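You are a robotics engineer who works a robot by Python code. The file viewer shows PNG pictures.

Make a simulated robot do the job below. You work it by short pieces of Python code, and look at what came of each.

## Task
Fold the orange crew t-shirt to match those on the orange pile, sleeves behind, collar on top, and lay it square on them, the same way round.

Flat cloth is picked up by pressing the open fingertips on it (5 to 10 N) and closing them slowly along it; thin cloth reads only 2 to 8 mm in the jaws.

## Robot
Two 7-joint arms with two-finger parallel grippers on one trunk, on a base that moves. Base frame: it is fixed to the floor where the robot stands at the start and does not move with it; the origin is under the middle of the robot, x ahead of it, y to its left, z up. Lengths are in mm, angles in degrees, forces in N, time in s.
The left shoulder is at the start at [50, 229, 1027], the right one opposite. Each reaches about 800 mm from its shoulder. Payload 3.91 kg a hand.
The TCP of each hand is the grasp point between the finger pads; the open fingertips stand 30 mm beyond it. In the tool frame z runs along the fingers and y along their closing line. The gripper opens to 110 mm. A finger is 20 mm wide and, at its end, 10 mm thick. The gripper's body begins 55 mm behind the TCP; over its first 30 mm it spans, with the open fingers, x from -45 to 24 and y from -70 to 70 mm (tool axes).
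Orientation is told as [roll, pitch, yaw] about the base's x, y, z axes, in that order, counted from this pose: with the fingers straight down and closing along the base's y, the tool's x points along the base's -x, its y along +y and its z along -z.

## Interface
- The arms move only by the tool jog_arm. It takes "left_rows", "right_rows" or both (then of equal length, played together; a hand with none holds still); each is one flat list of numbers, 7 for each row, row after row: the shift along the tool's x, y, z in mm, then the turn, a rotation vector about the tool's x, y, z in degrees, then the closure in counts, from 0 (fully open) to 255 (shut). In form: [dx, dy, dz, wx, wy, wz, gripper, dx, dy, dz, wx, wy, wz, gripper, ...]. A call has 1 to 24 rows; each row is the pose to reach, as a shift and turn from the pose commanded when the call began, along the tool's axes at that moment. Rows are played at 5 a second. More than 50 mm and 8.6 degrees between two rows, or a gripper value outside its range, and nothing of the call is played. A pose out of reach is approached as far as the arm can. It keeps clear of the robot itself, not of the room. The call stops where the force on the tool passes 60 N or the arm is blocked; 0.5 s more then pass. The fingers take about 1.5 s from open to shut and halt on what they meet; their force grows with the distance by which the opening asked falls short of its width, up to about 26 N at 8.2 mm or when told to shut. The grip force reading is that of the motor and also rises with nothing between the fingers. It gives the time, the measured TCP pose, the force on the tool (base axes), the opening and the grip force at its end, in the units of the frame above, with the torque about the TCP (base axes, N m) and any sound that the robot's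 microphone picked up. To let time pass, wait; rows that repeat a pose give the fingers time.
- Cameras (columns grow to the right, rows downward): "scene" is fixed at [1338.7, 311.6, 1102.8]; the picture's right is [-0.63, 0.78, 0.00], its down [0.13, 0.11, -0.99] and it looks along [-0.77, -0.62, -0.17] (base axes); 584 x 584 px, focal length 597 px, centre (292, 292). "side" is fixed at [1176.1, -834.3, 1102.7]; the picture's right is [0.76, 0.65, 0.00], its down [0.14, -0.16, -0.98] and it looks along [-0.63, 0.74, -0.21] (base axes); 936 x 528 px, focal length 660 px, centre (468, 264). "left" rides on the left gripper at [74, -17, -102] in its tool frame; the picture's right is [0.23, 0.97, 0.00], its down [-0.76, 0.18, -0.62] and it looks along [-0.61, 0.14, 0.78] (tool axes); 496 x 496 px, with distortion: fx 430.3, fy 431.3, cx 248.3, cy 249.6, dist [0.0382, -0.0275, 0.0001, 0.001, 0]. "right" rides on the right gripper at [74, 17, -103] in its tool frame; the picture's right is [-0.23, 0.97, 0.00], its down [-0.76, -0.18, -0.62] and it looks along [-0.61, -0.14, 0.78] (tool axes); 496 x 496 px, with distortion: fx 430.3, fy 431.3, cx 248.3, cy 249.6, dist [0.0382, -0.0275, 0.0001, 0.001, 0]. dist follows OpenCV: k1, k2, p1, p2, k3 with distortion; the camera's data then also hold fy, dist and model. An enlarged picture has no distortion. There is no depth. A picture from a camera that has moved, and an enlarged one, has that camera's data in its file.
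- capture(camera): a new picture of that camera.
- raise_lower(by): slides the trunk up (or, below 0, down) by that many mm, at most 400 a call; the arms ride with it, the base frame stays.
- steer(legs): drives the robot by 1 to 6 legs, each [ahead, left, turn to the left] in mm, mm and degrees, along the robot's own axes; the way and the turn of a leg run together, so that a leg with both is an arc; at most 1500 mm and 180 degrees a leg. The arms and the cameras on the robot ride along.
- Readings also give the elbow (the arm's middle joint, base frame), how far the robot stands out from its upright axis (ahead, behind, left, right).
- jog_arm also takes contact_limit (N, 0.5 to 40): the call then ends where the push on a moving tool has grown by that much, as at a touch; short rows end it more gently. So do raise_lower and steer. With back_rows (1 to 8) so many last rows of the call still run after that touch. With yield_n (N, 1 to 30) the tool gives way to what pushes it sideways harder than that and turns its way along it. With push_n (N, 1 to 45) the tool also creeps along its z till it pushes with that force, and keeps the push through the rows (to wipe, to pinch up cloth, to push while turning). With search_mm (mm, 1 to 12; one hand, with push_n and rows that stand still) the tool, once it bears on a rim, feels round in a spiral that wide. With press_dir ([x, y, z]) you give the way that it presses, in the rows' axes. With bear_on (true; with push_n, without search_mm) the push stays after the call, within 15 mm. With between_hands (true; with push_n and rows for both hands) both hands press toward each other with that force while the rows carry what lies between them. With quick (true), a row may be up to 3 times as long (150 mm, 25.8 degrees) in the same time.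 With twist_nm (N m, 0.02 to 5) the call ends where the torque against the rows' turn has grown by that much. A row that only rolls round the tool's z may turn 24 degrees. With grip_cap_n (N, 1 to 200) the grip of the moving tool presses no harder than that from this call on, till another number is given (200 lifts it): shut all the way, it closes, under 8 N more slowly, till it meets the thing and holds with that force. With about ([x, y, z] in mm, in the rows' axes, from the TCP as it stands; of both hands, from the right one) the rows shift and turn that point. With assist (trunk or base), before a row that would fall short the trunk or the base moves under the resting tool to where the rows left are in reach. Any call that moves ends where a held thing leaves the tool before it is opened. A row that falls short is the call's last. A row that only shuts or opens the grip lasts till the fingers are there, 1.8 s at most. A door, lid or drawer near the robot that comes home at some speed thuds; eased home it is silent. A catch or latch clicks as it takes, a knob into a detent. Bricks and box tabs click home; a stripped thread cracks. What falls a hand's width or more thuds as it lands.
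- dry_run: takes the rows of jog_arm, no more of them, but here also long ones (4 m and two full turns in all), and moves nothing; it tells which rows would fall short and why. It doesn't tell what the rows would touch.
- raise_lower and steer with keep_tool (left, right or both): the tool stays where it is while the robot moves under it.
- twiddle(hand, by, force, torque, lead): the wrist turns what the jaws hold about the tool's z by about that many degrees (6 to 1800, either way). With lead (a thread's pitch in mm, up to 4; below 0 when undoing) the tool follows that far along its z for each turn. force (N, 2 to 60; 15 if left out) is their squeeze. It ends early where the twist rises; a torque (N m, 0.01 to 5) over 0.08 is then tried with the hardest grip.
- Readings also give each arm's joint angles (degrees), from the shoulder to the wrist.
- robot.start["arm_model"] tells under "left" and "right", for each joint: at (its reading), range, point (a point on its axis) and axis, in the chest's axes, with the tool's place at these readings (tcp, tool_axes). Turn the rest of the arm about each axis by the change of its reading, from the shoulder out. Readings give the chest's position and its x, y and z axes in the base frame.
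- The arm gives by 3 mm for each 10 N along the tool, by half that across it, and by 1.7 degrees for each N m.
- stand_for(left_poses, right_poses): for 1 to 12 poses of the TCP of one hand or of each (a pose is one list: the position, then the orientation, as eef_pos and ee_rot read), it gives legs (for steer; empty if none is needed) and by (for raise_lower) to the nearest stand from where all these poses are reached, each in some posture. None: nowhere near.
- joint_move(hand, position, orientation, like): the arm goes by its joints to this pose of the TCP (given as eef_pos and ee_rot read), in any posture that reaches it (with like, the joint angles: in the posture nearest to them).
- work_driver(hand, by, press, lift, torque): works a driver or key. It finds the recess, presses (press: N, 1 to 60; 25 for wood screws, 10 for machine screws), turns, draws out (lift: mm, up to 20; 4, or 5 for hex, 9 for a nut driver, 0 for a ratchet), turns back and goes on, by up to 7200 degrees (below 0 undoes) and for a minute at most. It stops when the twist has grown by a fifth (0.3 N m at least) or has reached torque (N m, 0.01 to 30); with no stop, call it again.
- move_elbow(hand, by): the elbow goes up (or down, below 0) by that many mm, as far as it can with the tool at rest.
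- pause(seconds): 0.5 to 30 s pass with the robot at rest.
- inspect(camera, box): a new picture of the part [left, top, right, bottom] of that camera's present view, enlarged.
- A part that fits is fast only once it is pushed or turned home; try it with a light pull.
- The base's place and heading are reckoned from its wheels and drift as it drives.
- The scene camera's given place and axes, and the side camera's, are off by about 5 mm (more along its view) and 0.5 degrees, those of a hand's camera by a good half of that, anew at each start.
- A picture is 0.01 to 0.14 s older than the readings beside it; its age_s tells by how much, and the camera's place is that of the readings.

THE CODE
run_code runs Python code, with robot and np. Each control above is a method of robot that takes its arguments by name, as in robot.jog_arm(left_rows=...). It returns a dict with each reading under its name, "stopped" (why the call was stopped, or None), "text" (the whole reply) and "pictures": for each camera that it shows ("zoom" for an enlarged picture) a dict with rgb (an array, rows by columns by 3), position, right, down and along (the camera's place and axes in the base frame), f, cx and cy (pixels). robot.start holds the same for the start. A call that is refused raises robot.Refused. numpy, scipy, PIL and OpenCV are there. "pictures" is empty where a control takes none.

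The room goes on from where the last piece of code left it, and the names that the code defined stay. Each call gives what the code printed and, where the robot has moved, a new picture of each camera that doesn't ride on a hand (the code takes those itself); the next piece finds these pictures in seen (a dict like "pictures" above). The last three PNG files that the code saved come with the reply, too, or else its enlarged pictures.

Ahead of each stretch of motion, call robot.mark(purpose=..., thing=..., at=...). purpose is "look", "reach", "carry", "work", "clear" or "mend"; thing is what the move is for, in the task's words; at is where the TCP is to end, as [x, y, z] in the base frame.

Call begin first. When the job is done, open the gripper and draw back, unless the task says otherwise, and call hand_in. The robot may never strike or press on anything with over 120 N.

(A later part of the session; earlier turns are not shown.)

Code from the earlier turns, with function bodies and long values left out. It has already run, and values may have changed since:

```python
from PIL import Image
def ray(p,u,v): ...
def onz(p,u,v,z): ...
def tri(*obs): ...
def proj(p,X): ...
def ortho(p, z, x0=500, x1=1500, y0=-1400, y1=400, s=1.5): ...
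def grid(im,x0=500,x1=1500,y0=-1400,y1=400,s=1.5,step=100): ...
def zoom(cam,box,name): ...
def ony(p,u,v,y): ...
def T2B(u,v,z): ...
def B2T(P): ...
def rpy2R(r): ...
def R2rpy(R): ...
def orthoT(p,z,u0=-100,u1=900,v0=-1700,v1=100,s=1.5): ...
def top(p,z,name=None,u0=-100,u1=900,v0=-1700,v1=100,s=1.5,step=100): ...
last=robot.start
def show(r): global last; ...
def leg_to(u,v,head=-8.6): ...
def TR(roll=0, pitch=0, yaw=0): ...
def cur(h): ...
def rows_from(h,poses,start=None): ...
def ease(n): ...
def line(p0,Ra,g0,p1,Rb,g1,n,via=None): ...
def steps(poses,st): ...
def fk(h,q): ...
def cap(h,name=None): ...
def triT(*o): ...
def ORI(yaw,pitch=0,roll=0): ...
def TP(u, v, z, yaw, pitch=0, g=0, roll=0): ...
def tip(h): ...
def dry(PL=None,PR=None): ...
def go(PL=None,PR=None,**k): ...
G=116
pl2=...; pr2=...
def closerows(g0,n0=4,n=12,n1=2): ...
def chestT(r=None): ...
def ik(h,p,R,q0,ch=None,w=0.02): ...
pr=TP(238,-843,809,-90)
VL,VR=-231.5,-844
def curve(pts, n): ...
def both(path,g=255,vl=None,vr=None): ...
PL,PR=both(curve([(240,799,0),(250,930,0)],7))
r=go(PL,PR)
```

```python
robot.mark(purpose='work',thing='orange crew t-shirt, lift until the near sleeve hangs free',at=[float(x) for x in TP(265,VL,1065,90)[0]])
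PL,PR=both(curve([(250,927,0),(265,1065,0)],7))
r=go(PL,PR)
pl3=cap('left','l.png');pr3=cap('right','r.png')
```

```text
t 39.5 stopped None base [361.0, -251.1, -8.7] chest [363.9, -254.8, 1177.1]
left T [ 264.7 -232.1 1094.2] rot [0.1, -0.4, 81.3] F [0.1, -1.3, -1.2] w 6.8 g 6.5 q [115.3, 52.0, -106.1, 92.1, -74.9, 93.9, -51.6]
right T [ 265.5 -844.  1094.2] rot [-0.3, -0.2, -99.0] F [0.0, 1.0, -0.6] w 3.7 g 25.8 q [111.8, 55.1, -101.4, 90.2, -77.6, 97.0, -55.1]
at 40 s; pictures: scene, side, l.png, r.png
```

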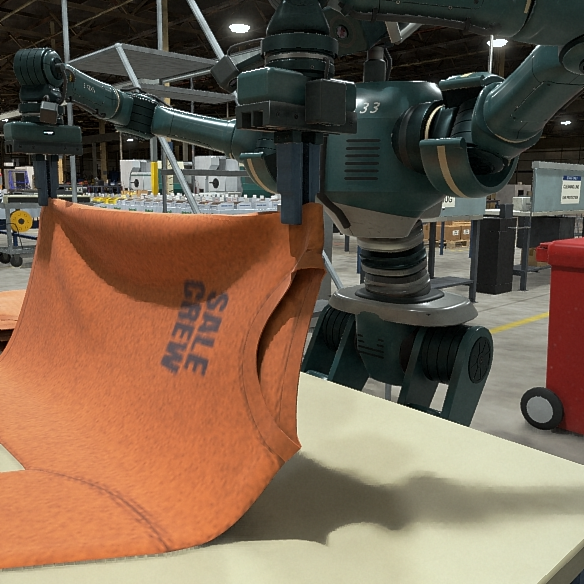

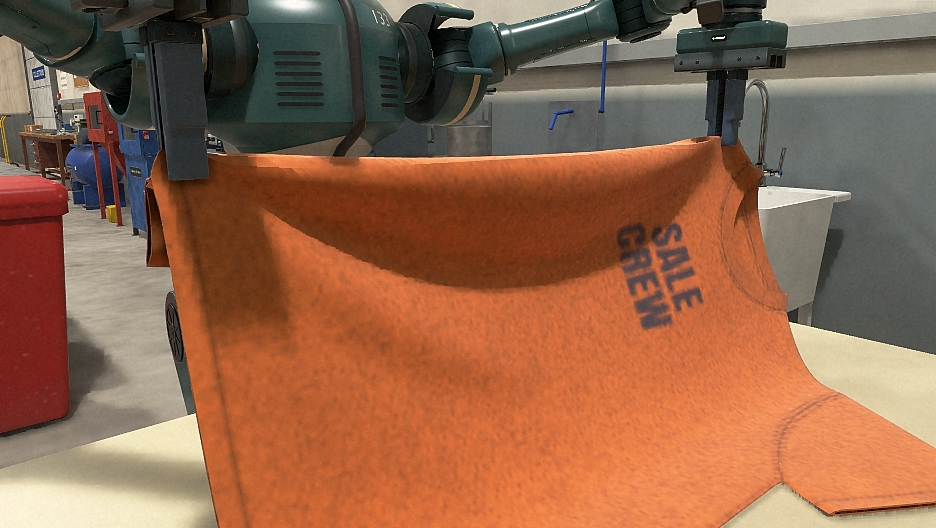

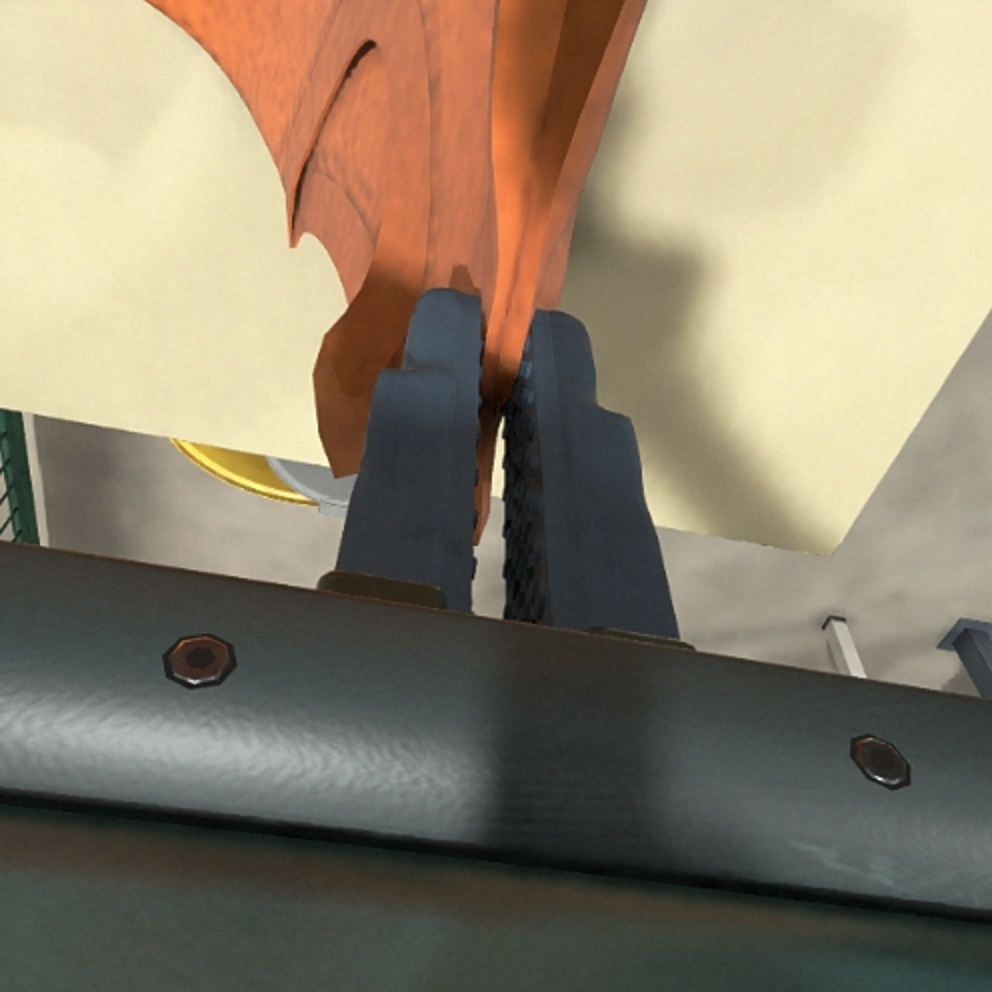

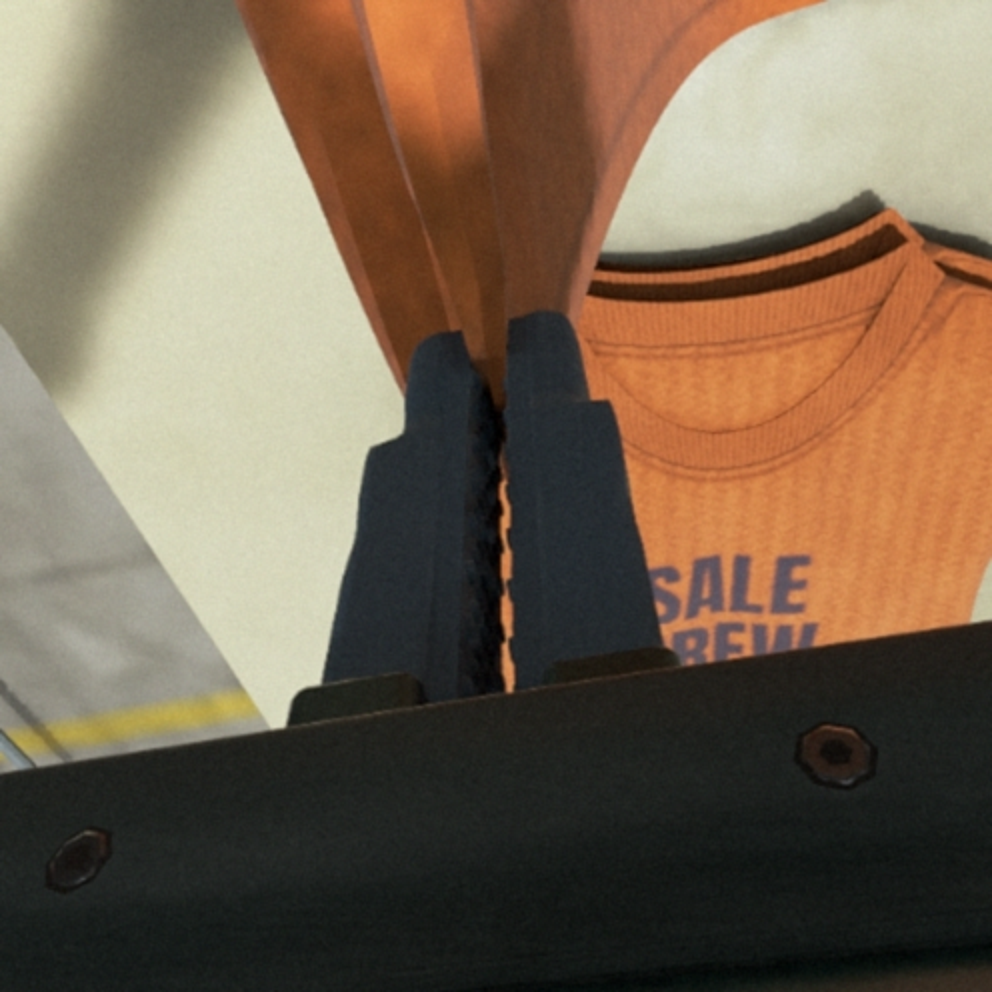

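```python
sc2,sd2=seen['scene'],seen['side']
print('far armpit',triT((sd2,781,482),(sc2,25,469)),B2T(onz(sd2,781,482,806)),B2T(onz(sc2,25,469,806)))
print('far shoulder',triT((sd2,843,394),(sc2,172,551)))
print('hem flap corner',B2T(ray(sd2,147,266)[0]), [B2T(onz(sd2,147,266,z)) for z in (970,980,990)])
# where the fixed cameras see the left fingertips
print('left tips',triT((sd2,724,146),(sc2,301,221)),tip('left'));print('right tips',triT((sd2,183,179),(sc2,47,205)),tip('right'))
zoom('side',[100,120,340,280],'z1.png');zoom('scene',[220,180,420,480],'z2.png')
path=curve([(265,1064,0),(290,1056,0),(303,1036,0)],4).tolist()+curve([(303,1036,0),(240,987,-2),(150,895,-7),(80,812,-12)],18).tolist()
PL,PR=both(path);print(np.array(path));print(dry(PL,PR))
```

```text
far armpit (array([ 466.9, -454. ,  808.8]), [0.3, 0.3]) [ 464.6 -448.8  806. ] [ 465.5 -459.6  806. ]
far shoulder (array([ 429. , -218.8,  808.1]), [0.8, 0.8])
hem flap corner [ 669.4 -975.2 1102.7] [array([  25.1, -807.3,  970. ]), array([  73.6, -820. ,  980. ]), array([ 122.2, -832.6,  990. ])]
left tips (array([ 273.1, -229.2, 1073.4]), [1.5, 1.5]) [ 264.6 -231.9 1064.2]
right tips (array([ 279.7, -849.9, 1074.4]), [4.9, 4.9]) [ 265.3 -844.1 1064.2]
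[[ 276.1 1062.3    0. ]
 [ 289.2 1056.5    0. ]
 [ 298.5 1046.3    0. ]
 [ 303.  1036.     0. ]
 [ 294.6 1030.1   -0.2]
 [ 284.2 1022.5   -0.5]
 [ 272.1 1013.4   -0.9]
 [ 258.7 1002.8   -1.3]
 [ 244.4  990.8   -1.8]
 [ 229.6  977.6   -2.4]
 [ 214.4  963.1   -3.2]
 [ 199.1  947.8   -4. ]
 [ 183.9  931.9   -4.9]
 [ 168.9  915.7   -5.8]
 [ 154.3  899.7   -6.7]
 [ 140.3  884.1   -7.6]
 [ 127.1  869.1   -8.5]
 [ 114.9  854.9   -9.4]
 [ 104.   841.8  -10.2]
 [  94.4  830.   -10.9]
 [  86.4  820.   -11.5]
 [  80.   812.   -12. ]]
every row is in reach
at 40 s; pictures: scene, side, z1.png, z2.png
```

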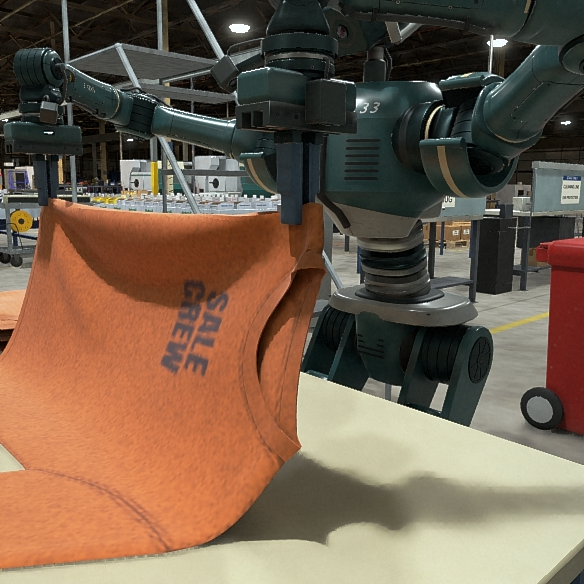

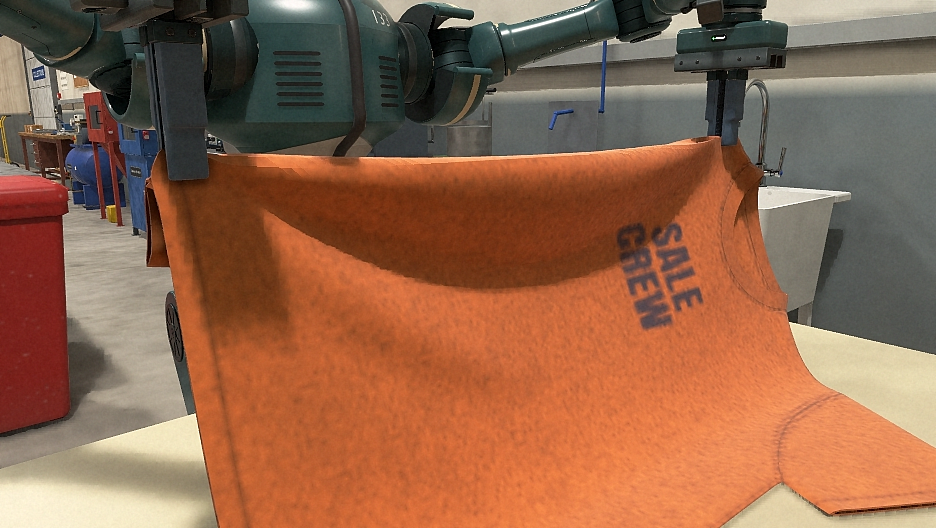

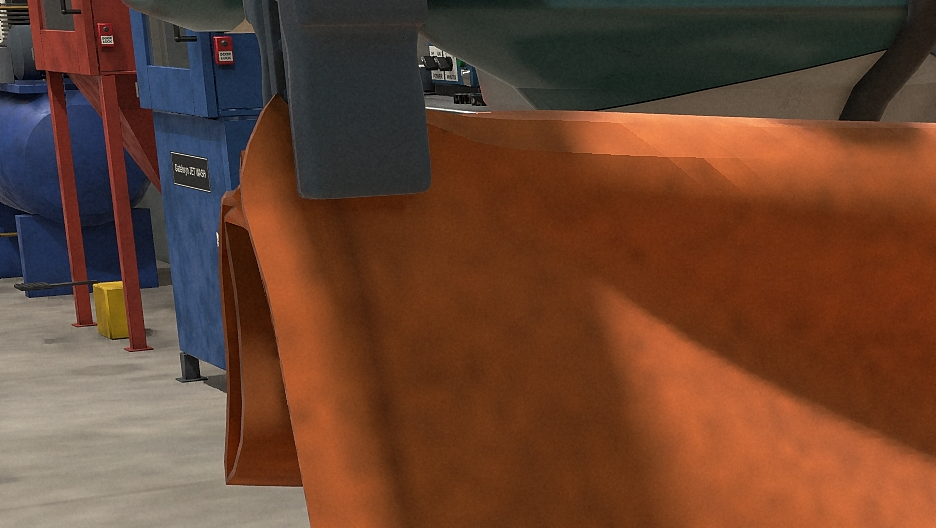

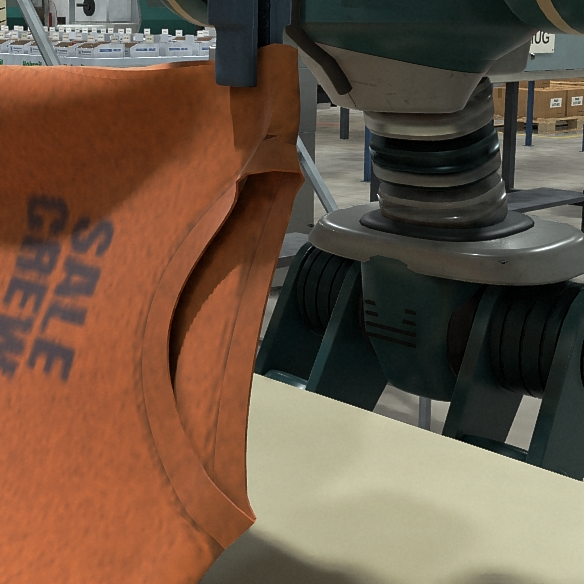

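```python
robot.mark(purpose='work',thing='orange crew t-shirt, fold the near side and sleeve behind',at=[float(x) for x in PL[-1][0]])
r=go(PL,PR)
pl3=cap('left','l.png');pr3=cap('right','r.png')
```

```text
t 44.9 stopped None base [361.0, -251.1, -8.7] chest [363.9, -254.7, 1175.0]
left T [  74.3 -231.1  841.6] rot [-11.9, 0.3, 81.3] F [0.7, -1.1, 0.3] w 6.8 g 6.6 q [88.0, 78.8, -126.0, 137.0, -132.1, 60.7, -19.6]
right T [  73.8 -843.8  842. ] rot [11.8, 0.1, -98.2] F [0.1, 0.7, 0.4] w 3.7 g 26.0 q [83.5, 85.0, -120.1, 135.4, -129.6, 59.5, -28.5]
at 45 s; pictures: scene, side, l.png, r.png
```

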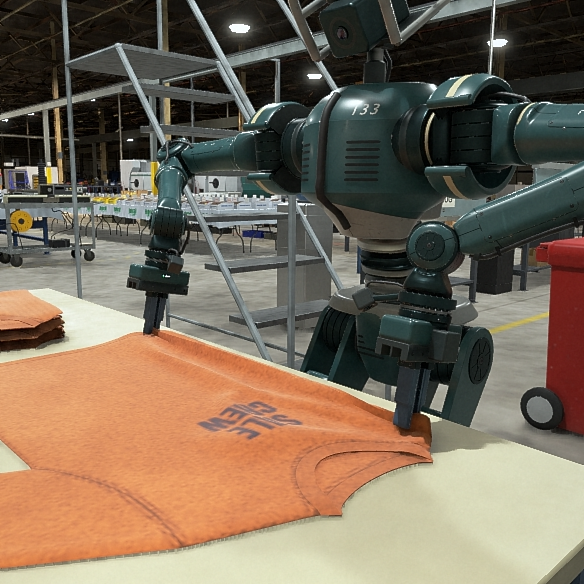

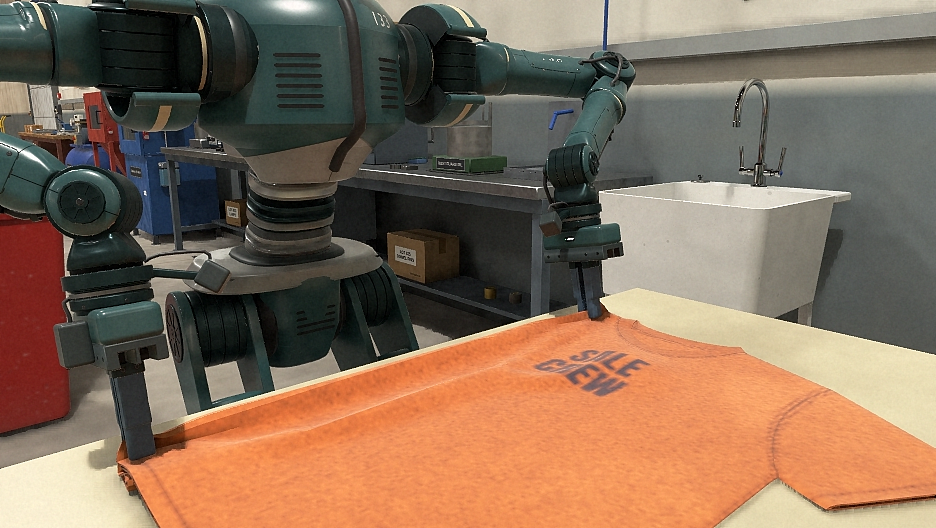

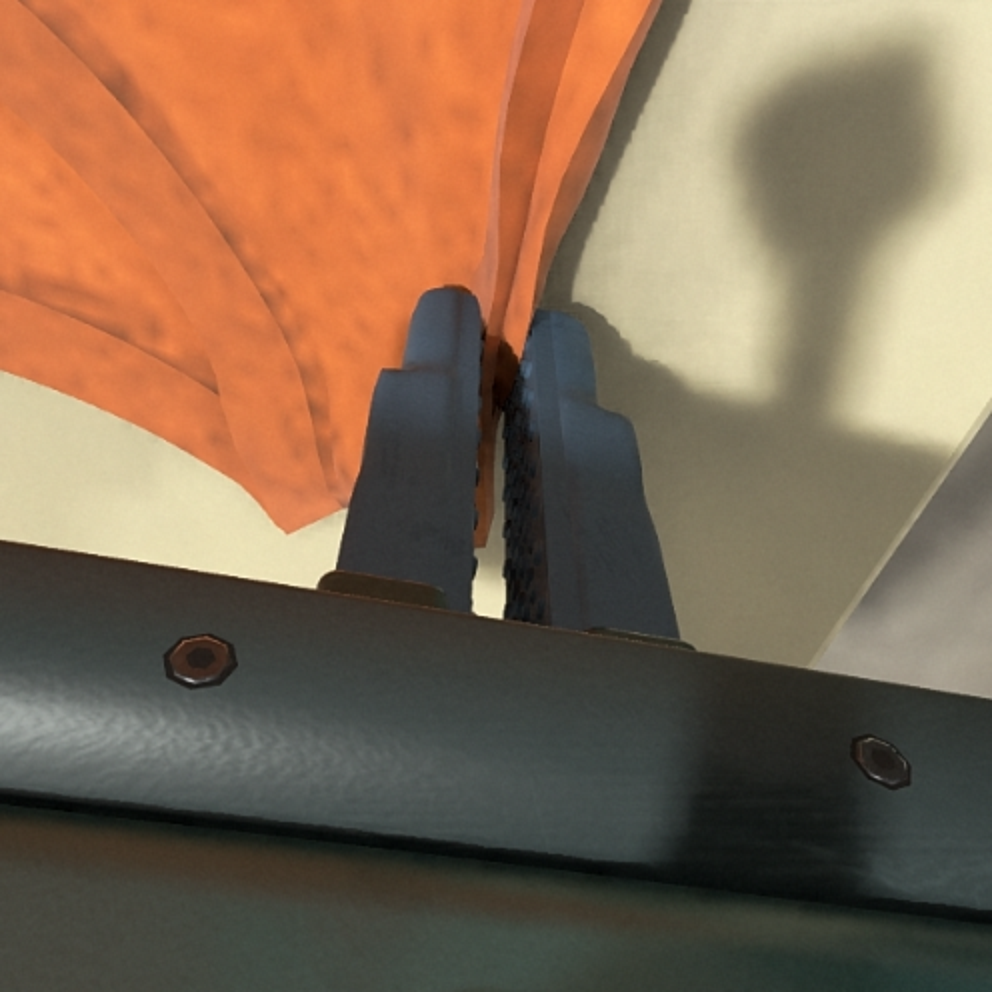

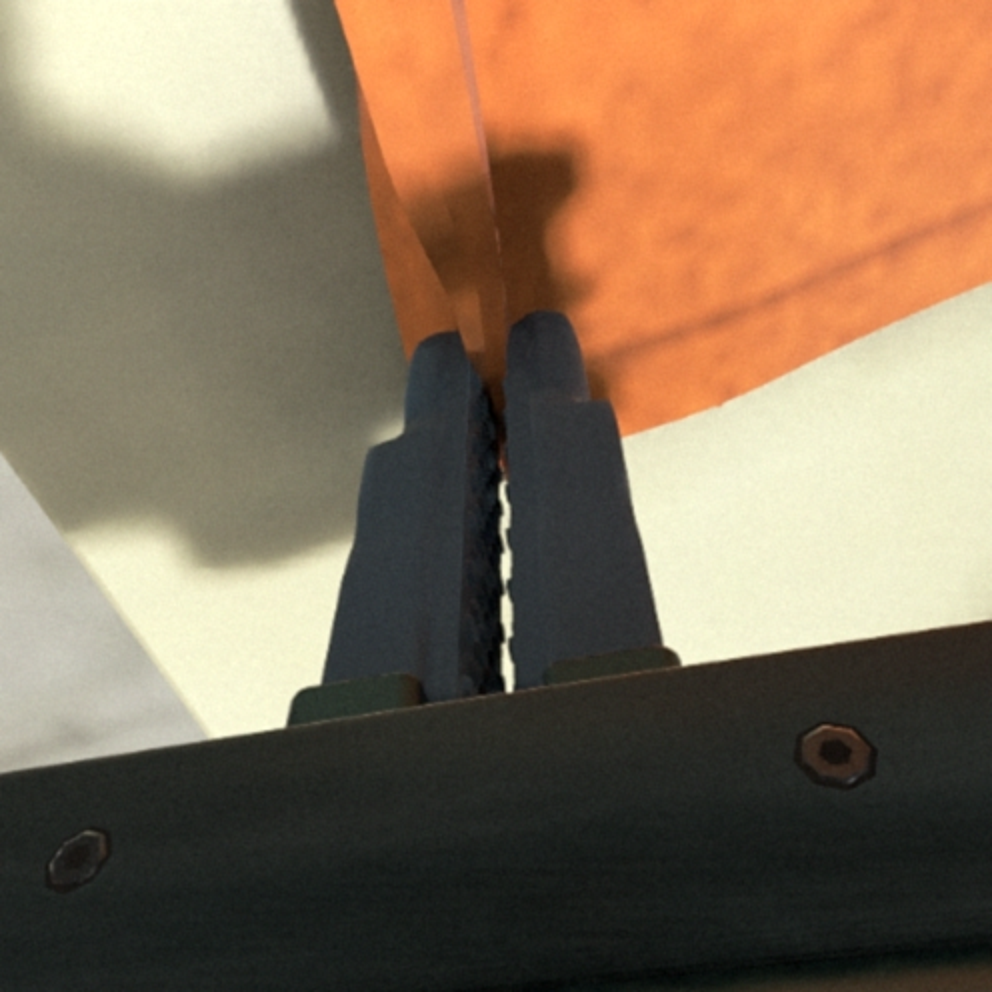

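```python
zoom('side',[90,420,250,528],'z1.png');zoom('scene',[170,330,450,530],'z2.png')
top(seen['side'],812,'a.png',u0=-50,u1=650,v0=-950,v1=-100,s=.8,step=50);
```

```text
at 45 s; pictures: z1.png, z2.png, a.png
```

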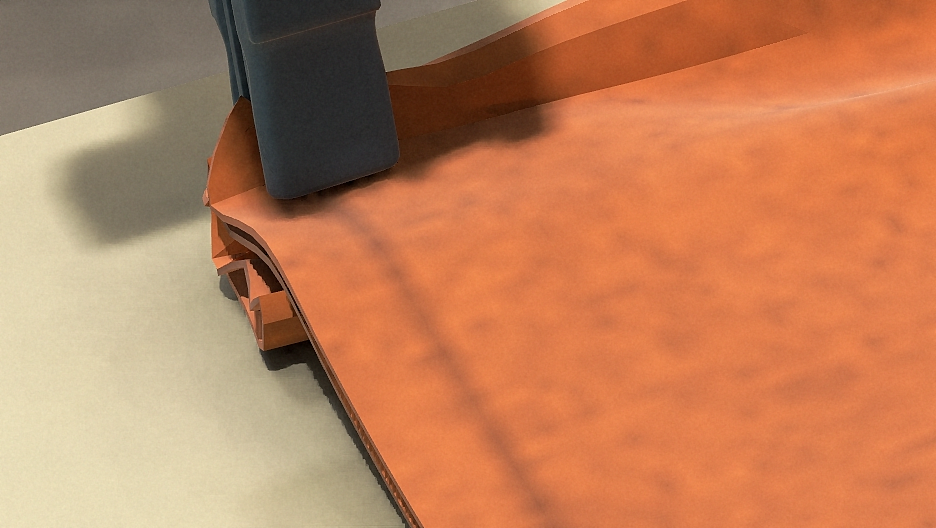

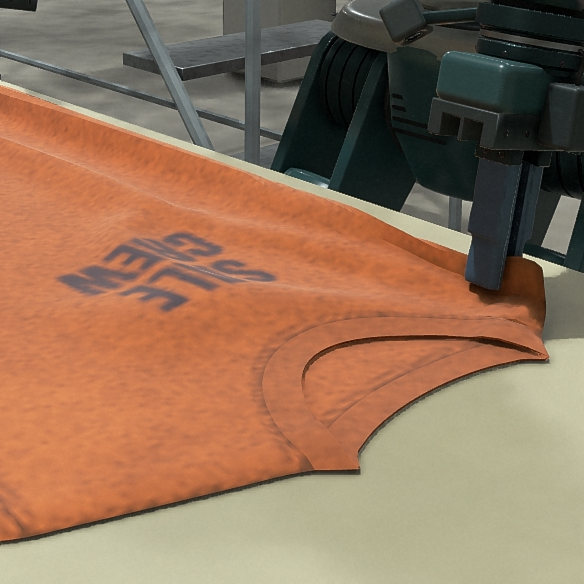

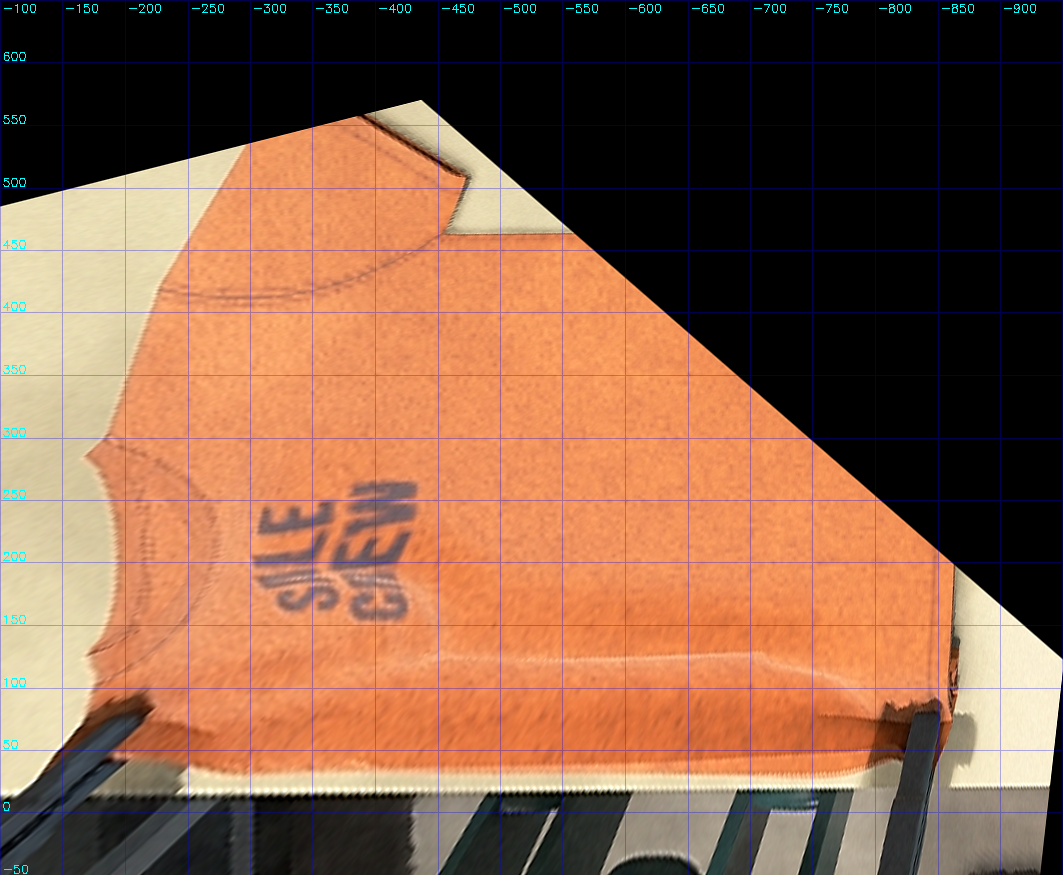

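```python
robot.mark(purpose='work',thing='orange crew t-shirt, draw the near fold straight',at=[float(x) for x in TP(52,VL,812,90,-5)[0]])
PL,PR=both(curve([(80,812,-12),(52,812,-5)],4));print(dry(PL,PR))
r=go(PL,PR)
zoom('side',[70,400,230,508],'z1.png');zoom('scene',[170,330,450,530],'z2.png')
top(seen['side'],812,'a.png',u0=-50,u1=650,v0=-950,v1=-100,s=.8,step=50) if False else None
sd3=robot.capture(camera='side')['pictures']['side'];top(sd3,812,'a.png',u0=-50,u1=650,v0=-950,v1=-100,s=.8,step=50);
```

```text
every row is in reach
t 46.4 stopped None base [361.0, -251.1, -8.7] chest [363.8, -254.7, 1175.0]
left T [  48.9 -231.8  841.7] rot [-5.0, -0.1, 81.5] F [0.7, -0.9, 0.1] w 6.8 g 6.5 q [88.1, 79.1, -125.6, 138.0, -125.0, 64.3, -22.3]
right T [  49.3 -843.8  841.8] rot [5.2, 0.1, -98.5] F [0.6, 0.8, 0.8] w 3.7 g 26.3 q [83.2, 85.8, -119.4, 136.2, -123.0, 63.3, -31.5]
at 46 s; pictures: scene, side, z1.png, z2.png, a.png
```

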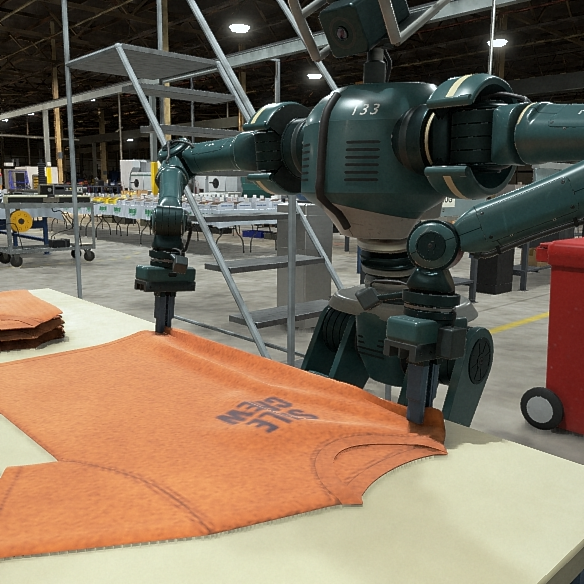

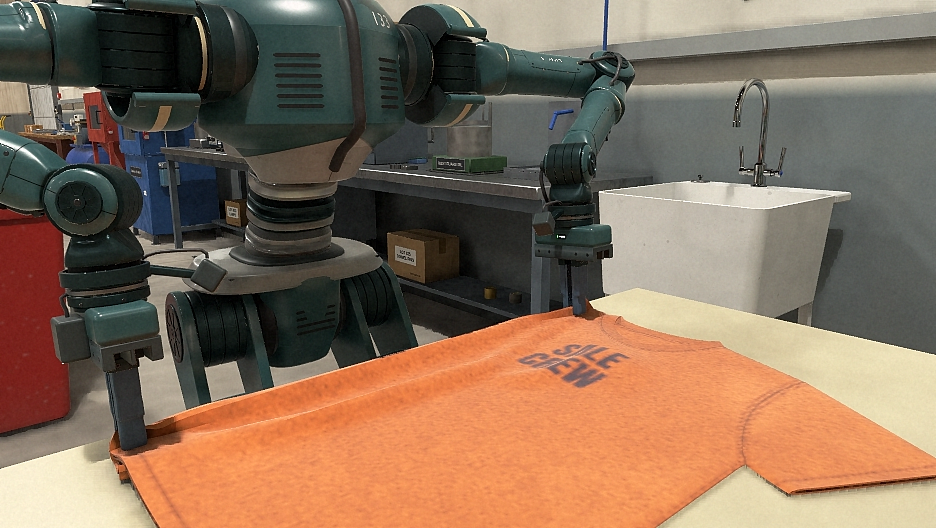

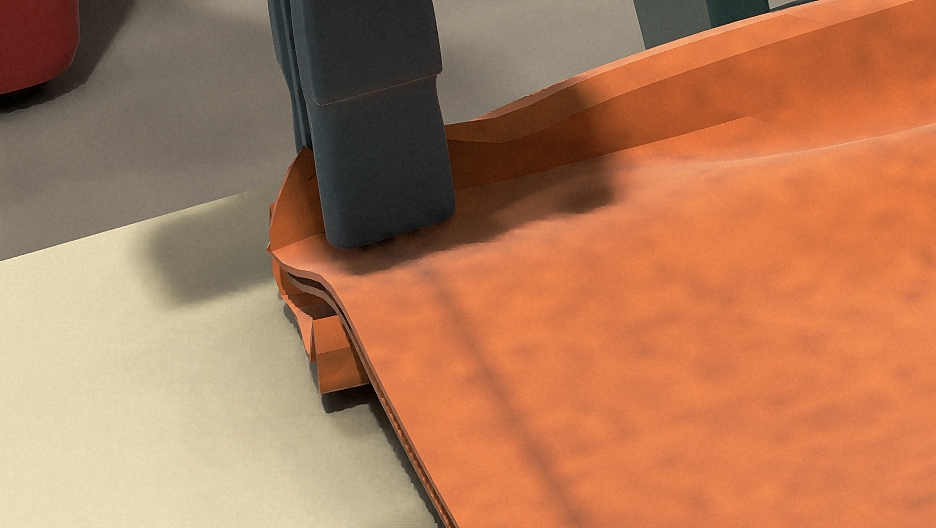

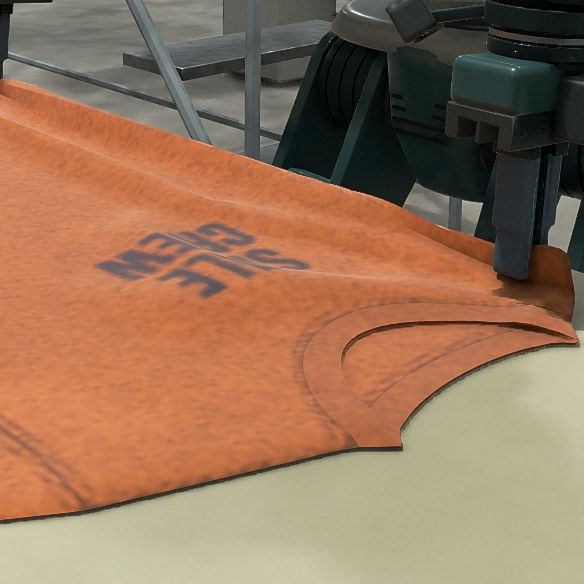

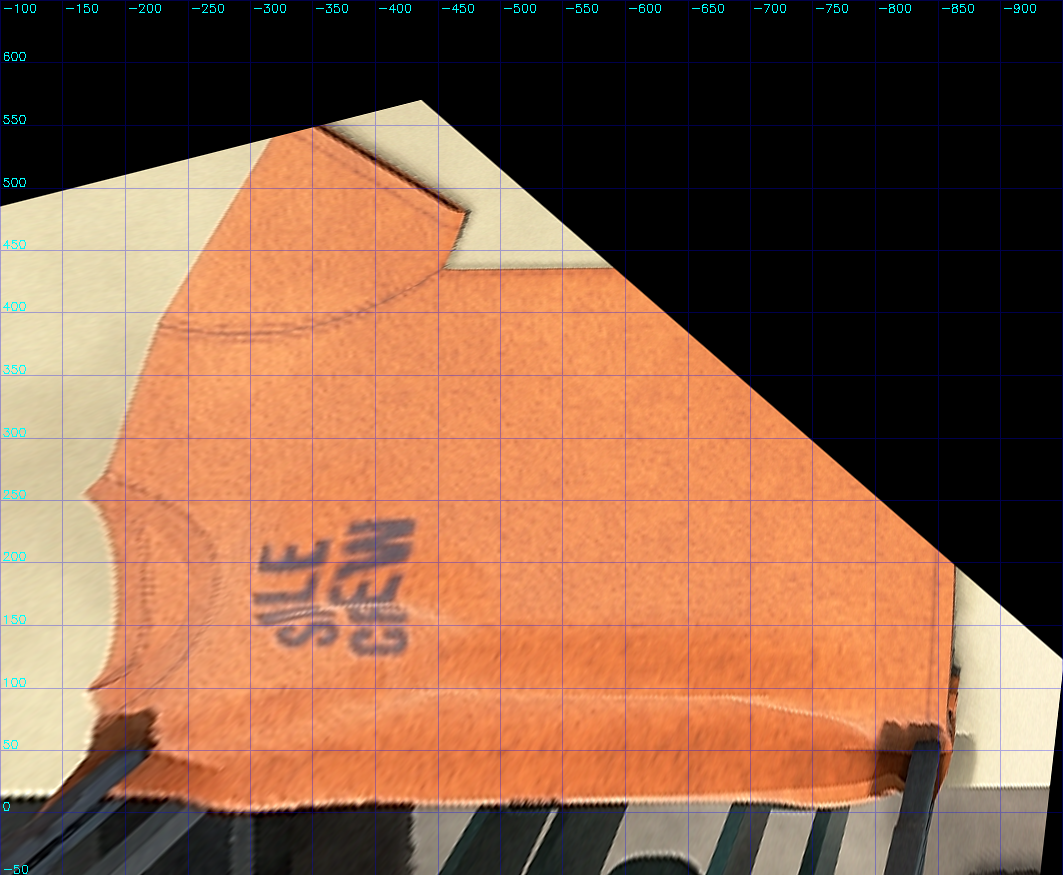

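```python
G2=132
robot.mark(purpose='clear',thing='orange crew t-shirt, near fold',at=[float(x) for x in TP(120,VL,930,90)[0]])
path=[(46,812,-5),(38,813,-5),(32,816,-5),(30,828,-4),(36,850,-2),(55,880,0),(90,915,0),(135,940,0),(180,955,0),(220,960,0),(250,960,0),(265,960,0)]
gs=[220,185,155,G2]+[G2]*8
PL,PR=both(path,gs);print(steps(PL,cur('left')));d=dry(PL,PR);print(d)
if 'short' not in d:
    r=go(PL,PR)
    pl4=cap('left');pr4=cap('right')
    a=top(pl4,804,None,u0=-30,u1=570,v0=-350,v1=-50,s=.6,step=20);b=top(pr4,804,None,u0=-30,u1=570,v0=-1000,v1=-700,s=.6,step=20)
    Image.fromarray(np.hstack([a,b])).save('b.png')
    sd3=robot.capture(camera='side')['pictures']['side'];top(sd3,812,'a.png',u0=-50,u1=650,v0=-950,v1=-100,s=.8,step=50);
    zoom('side',[70,400,230,508],'z1.png')
```

```text
(np.float64(51.47815070493499), np.float64(2.0))
every row is in reach
Traceback (most recent call last):
  File "code29", line 7, in <module>
    r=go(PL,PR)
  File "code12", line 15, in go
    r=robot.jog_arm(**k);show(r);return r
Refused: row 8 steps farther than a row can; nothing moved
at 46 s; pictures: scene, side
```

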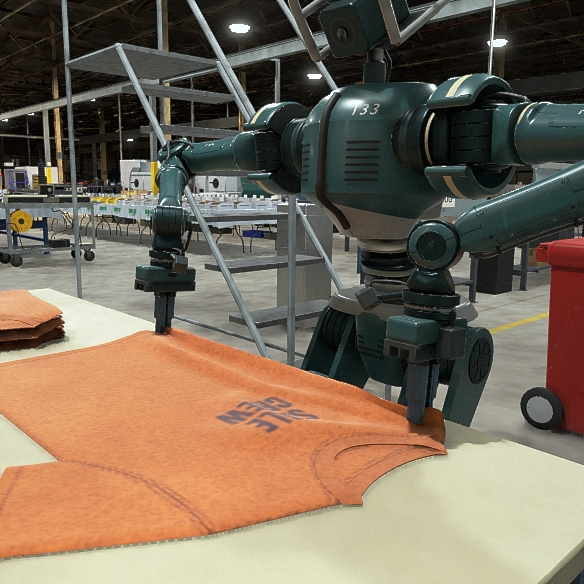

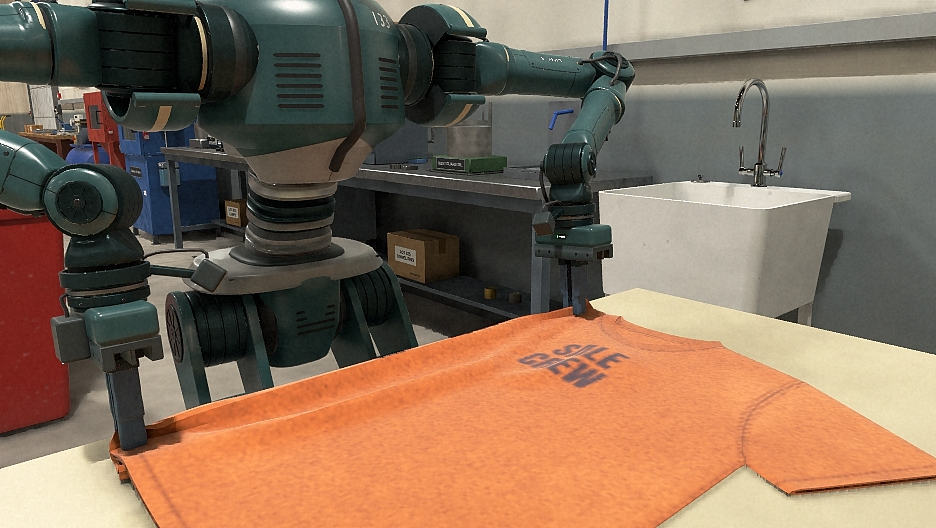

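```python
robot.mark(purpose='clear',thing='orange crew t-shirt, near fold',at=[float(x) for x in TP(190,VL,985,90)[0]])
path=[(46,812,-5),(38,813,-5),(32,816,-5),(30,828,-4),(36,852,-2),(52,885,0),(78,920,0),(112,950,0),(148,972,0),(176,982,0),(190,985,0)]
gs=[220,185,155,G2]+[G2]*7
PL,PR=both(path,gs);print(steps(PL,cur('left')));d=dry(PL,PR);print(d)
if 'short' not in d:
    r=go(PL,PR)
    pl4=cap('left');pr4=cap('right')
    a=top(pl4,804,None,u0=-30,u1=500,v0=-350,v1=-50,s=.55,step=20);b=top(pr4,804,None,u0=-30,u1=500,v0=-1000,v1=-700,s=.55,step=20)
    Image.fromarray(np.hstack([a,b])).save('b.png')
    sd3=robot.capture(camera='side')['pictures']['side'];top(sd3,812,'a.png',u0=-50,u1=650,v0=-950,v1=-100,s=.8,step=50);
    zoom('side',[70,400,230,508],'z1.png')
```

```text
(np.float64(45.343136195018545), np.float64(2.0))
every row is in reach
t 49.1 stopped None base [361.0, -251.1, -8.7] chest [363.7, -254.7, 1175.0]
left T [ 190.2 -231.8 1015.4] rot [-0.1, -0.2, 81.6] F [0.3, -0.3, 0.0] w 53.4 g 0.1 q [105.7, 64.9, -103.0, 113.8, -83.7, 88.5, -41.7]
right T [ 190.  -845.3 1014.7] rot [0.0, -0.2, -98.6] F [-0.3, 0.0, 0.3] w 52.7 g 0.0 q [106.1, 68.6, -103.6, 112.2, -84.2, 89.2, -47.2]
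at 49 s; pictures: scene, side, b.png, a.png, z1.png
```

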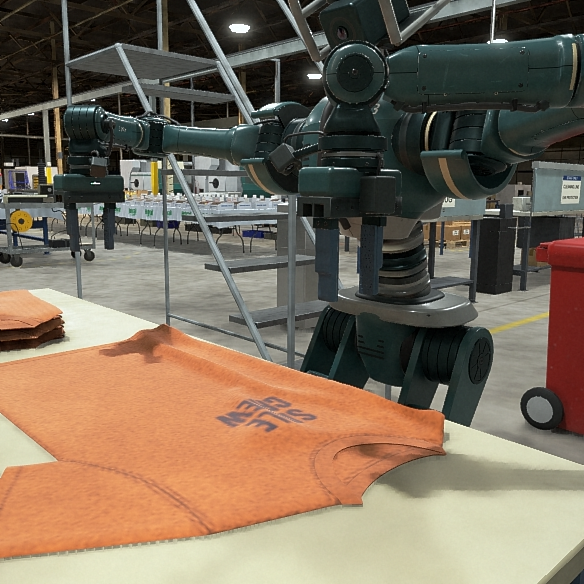

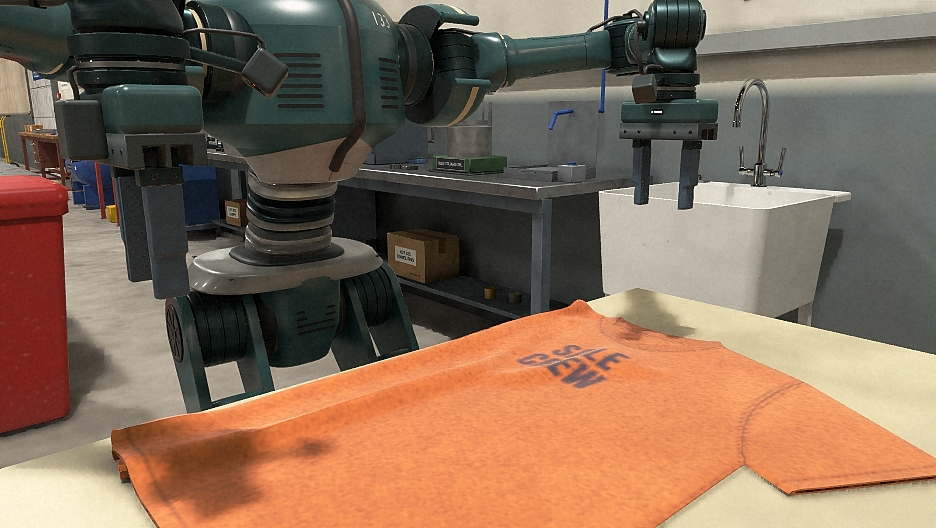

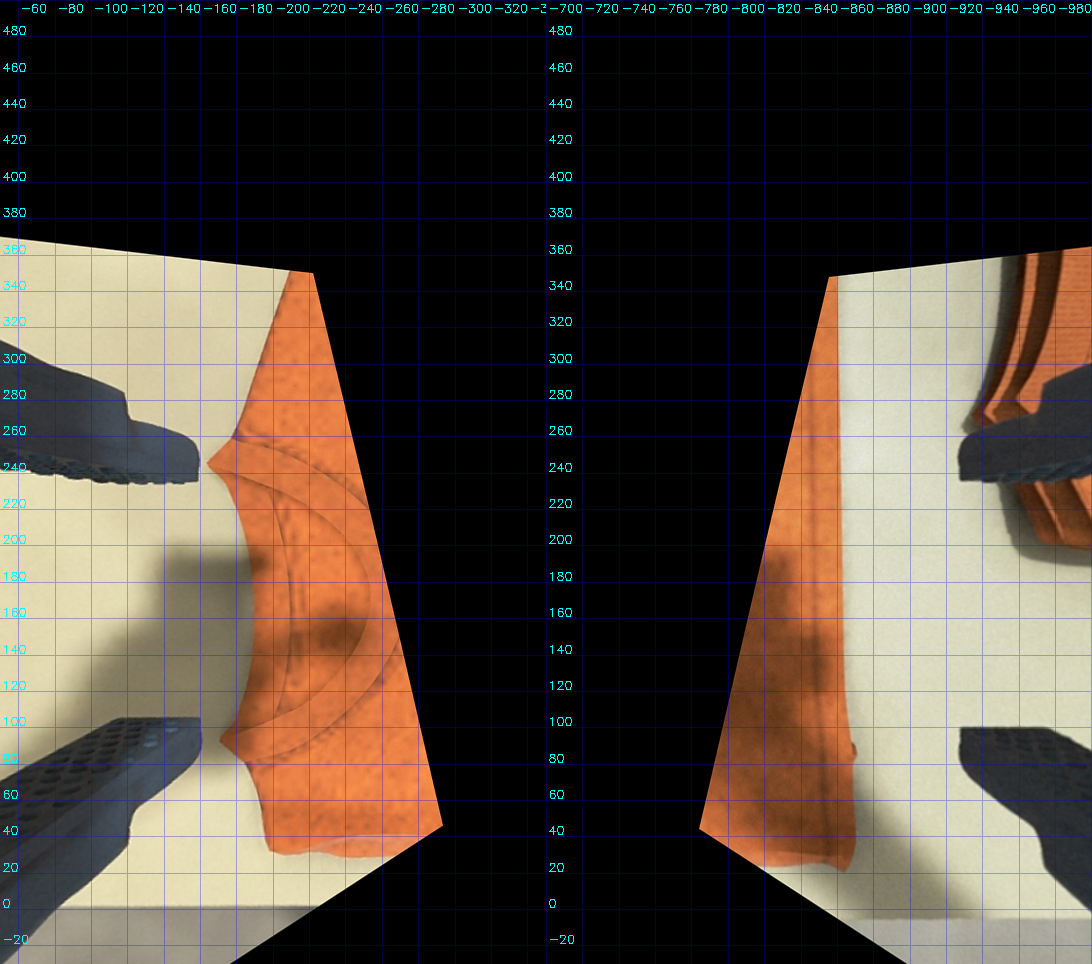

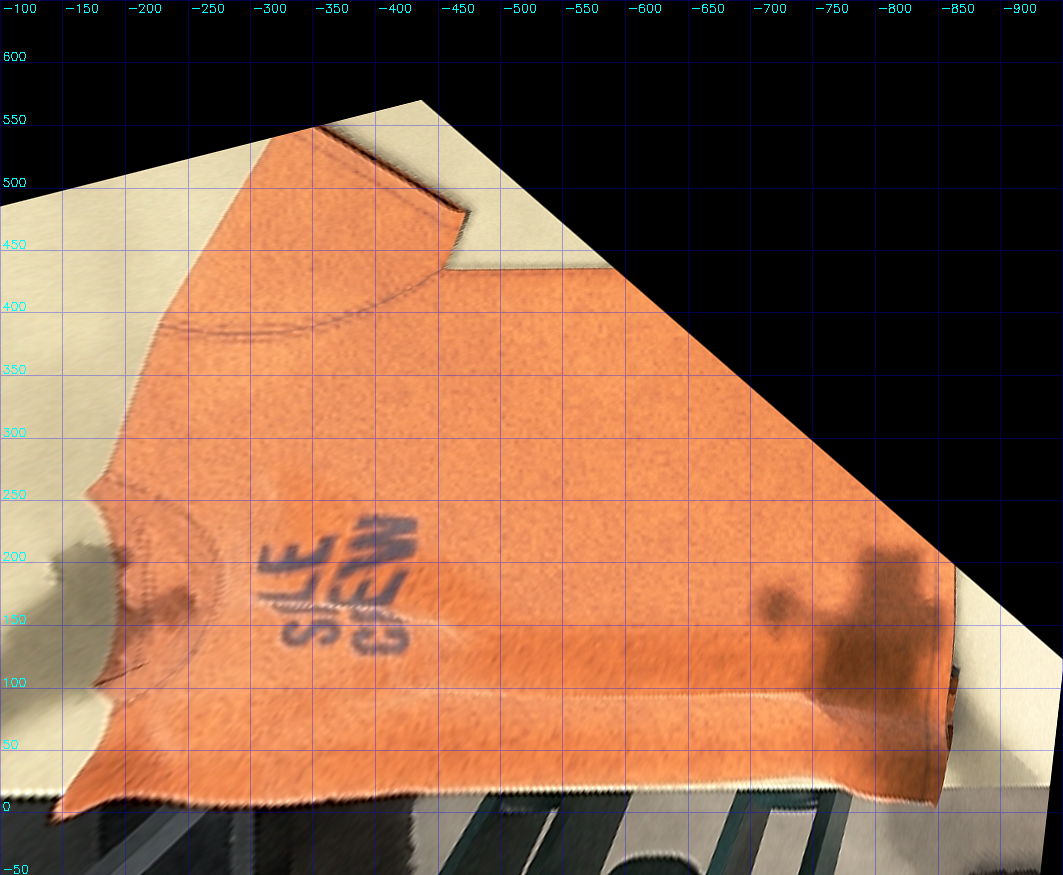

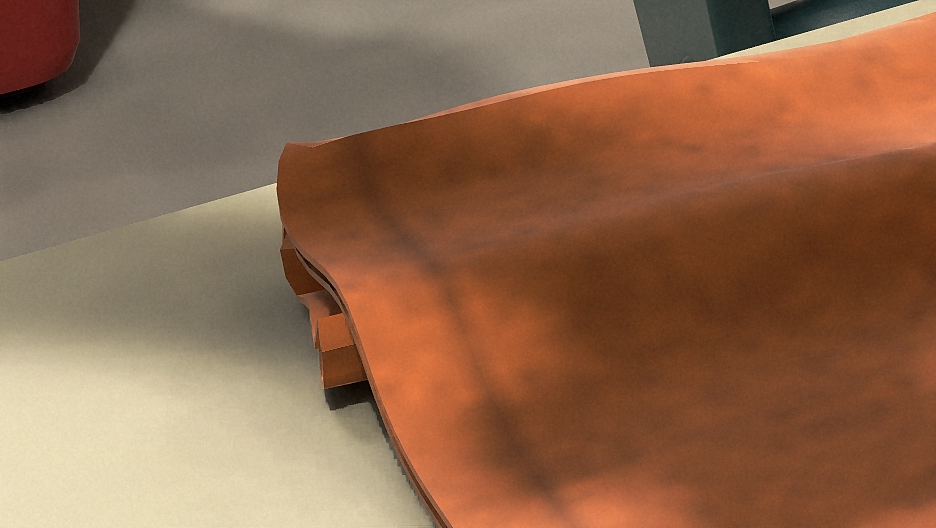

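```python
sc3,sd3=seen['scene'],seen['side']
print('crease corner L',triT((sd3,580,300),(sc3,443,412)),'R',triT((sd3,112,431),(sc3,163,324)))
print('armpit',triT((sd3,746,465),(sc3,57,461)),'collar far',triT((sd3,720,342),(sc3,362,504)))
zoom('side',[380,270,680,440],'z1.png');zoom('scene',[330,380,470,520],'z2.png');zoom('scene',[90,300,330,460],'z3.png')
```

```text
crease corner L (array([  51.1, -209.7,  834.3]), [0.4, 0.4]) R (array([  62.1, -859.8,  837.3]), [1.6, 1.6])
armpit (array([ 434.5, -449.5,  809. ]), [0.1, 0.1]) collar far (array([ 255. , -162.4,  808.9]), [0.2, 0.2])
at 49 s; pictures: z1.png, z2.png, z3.png
```

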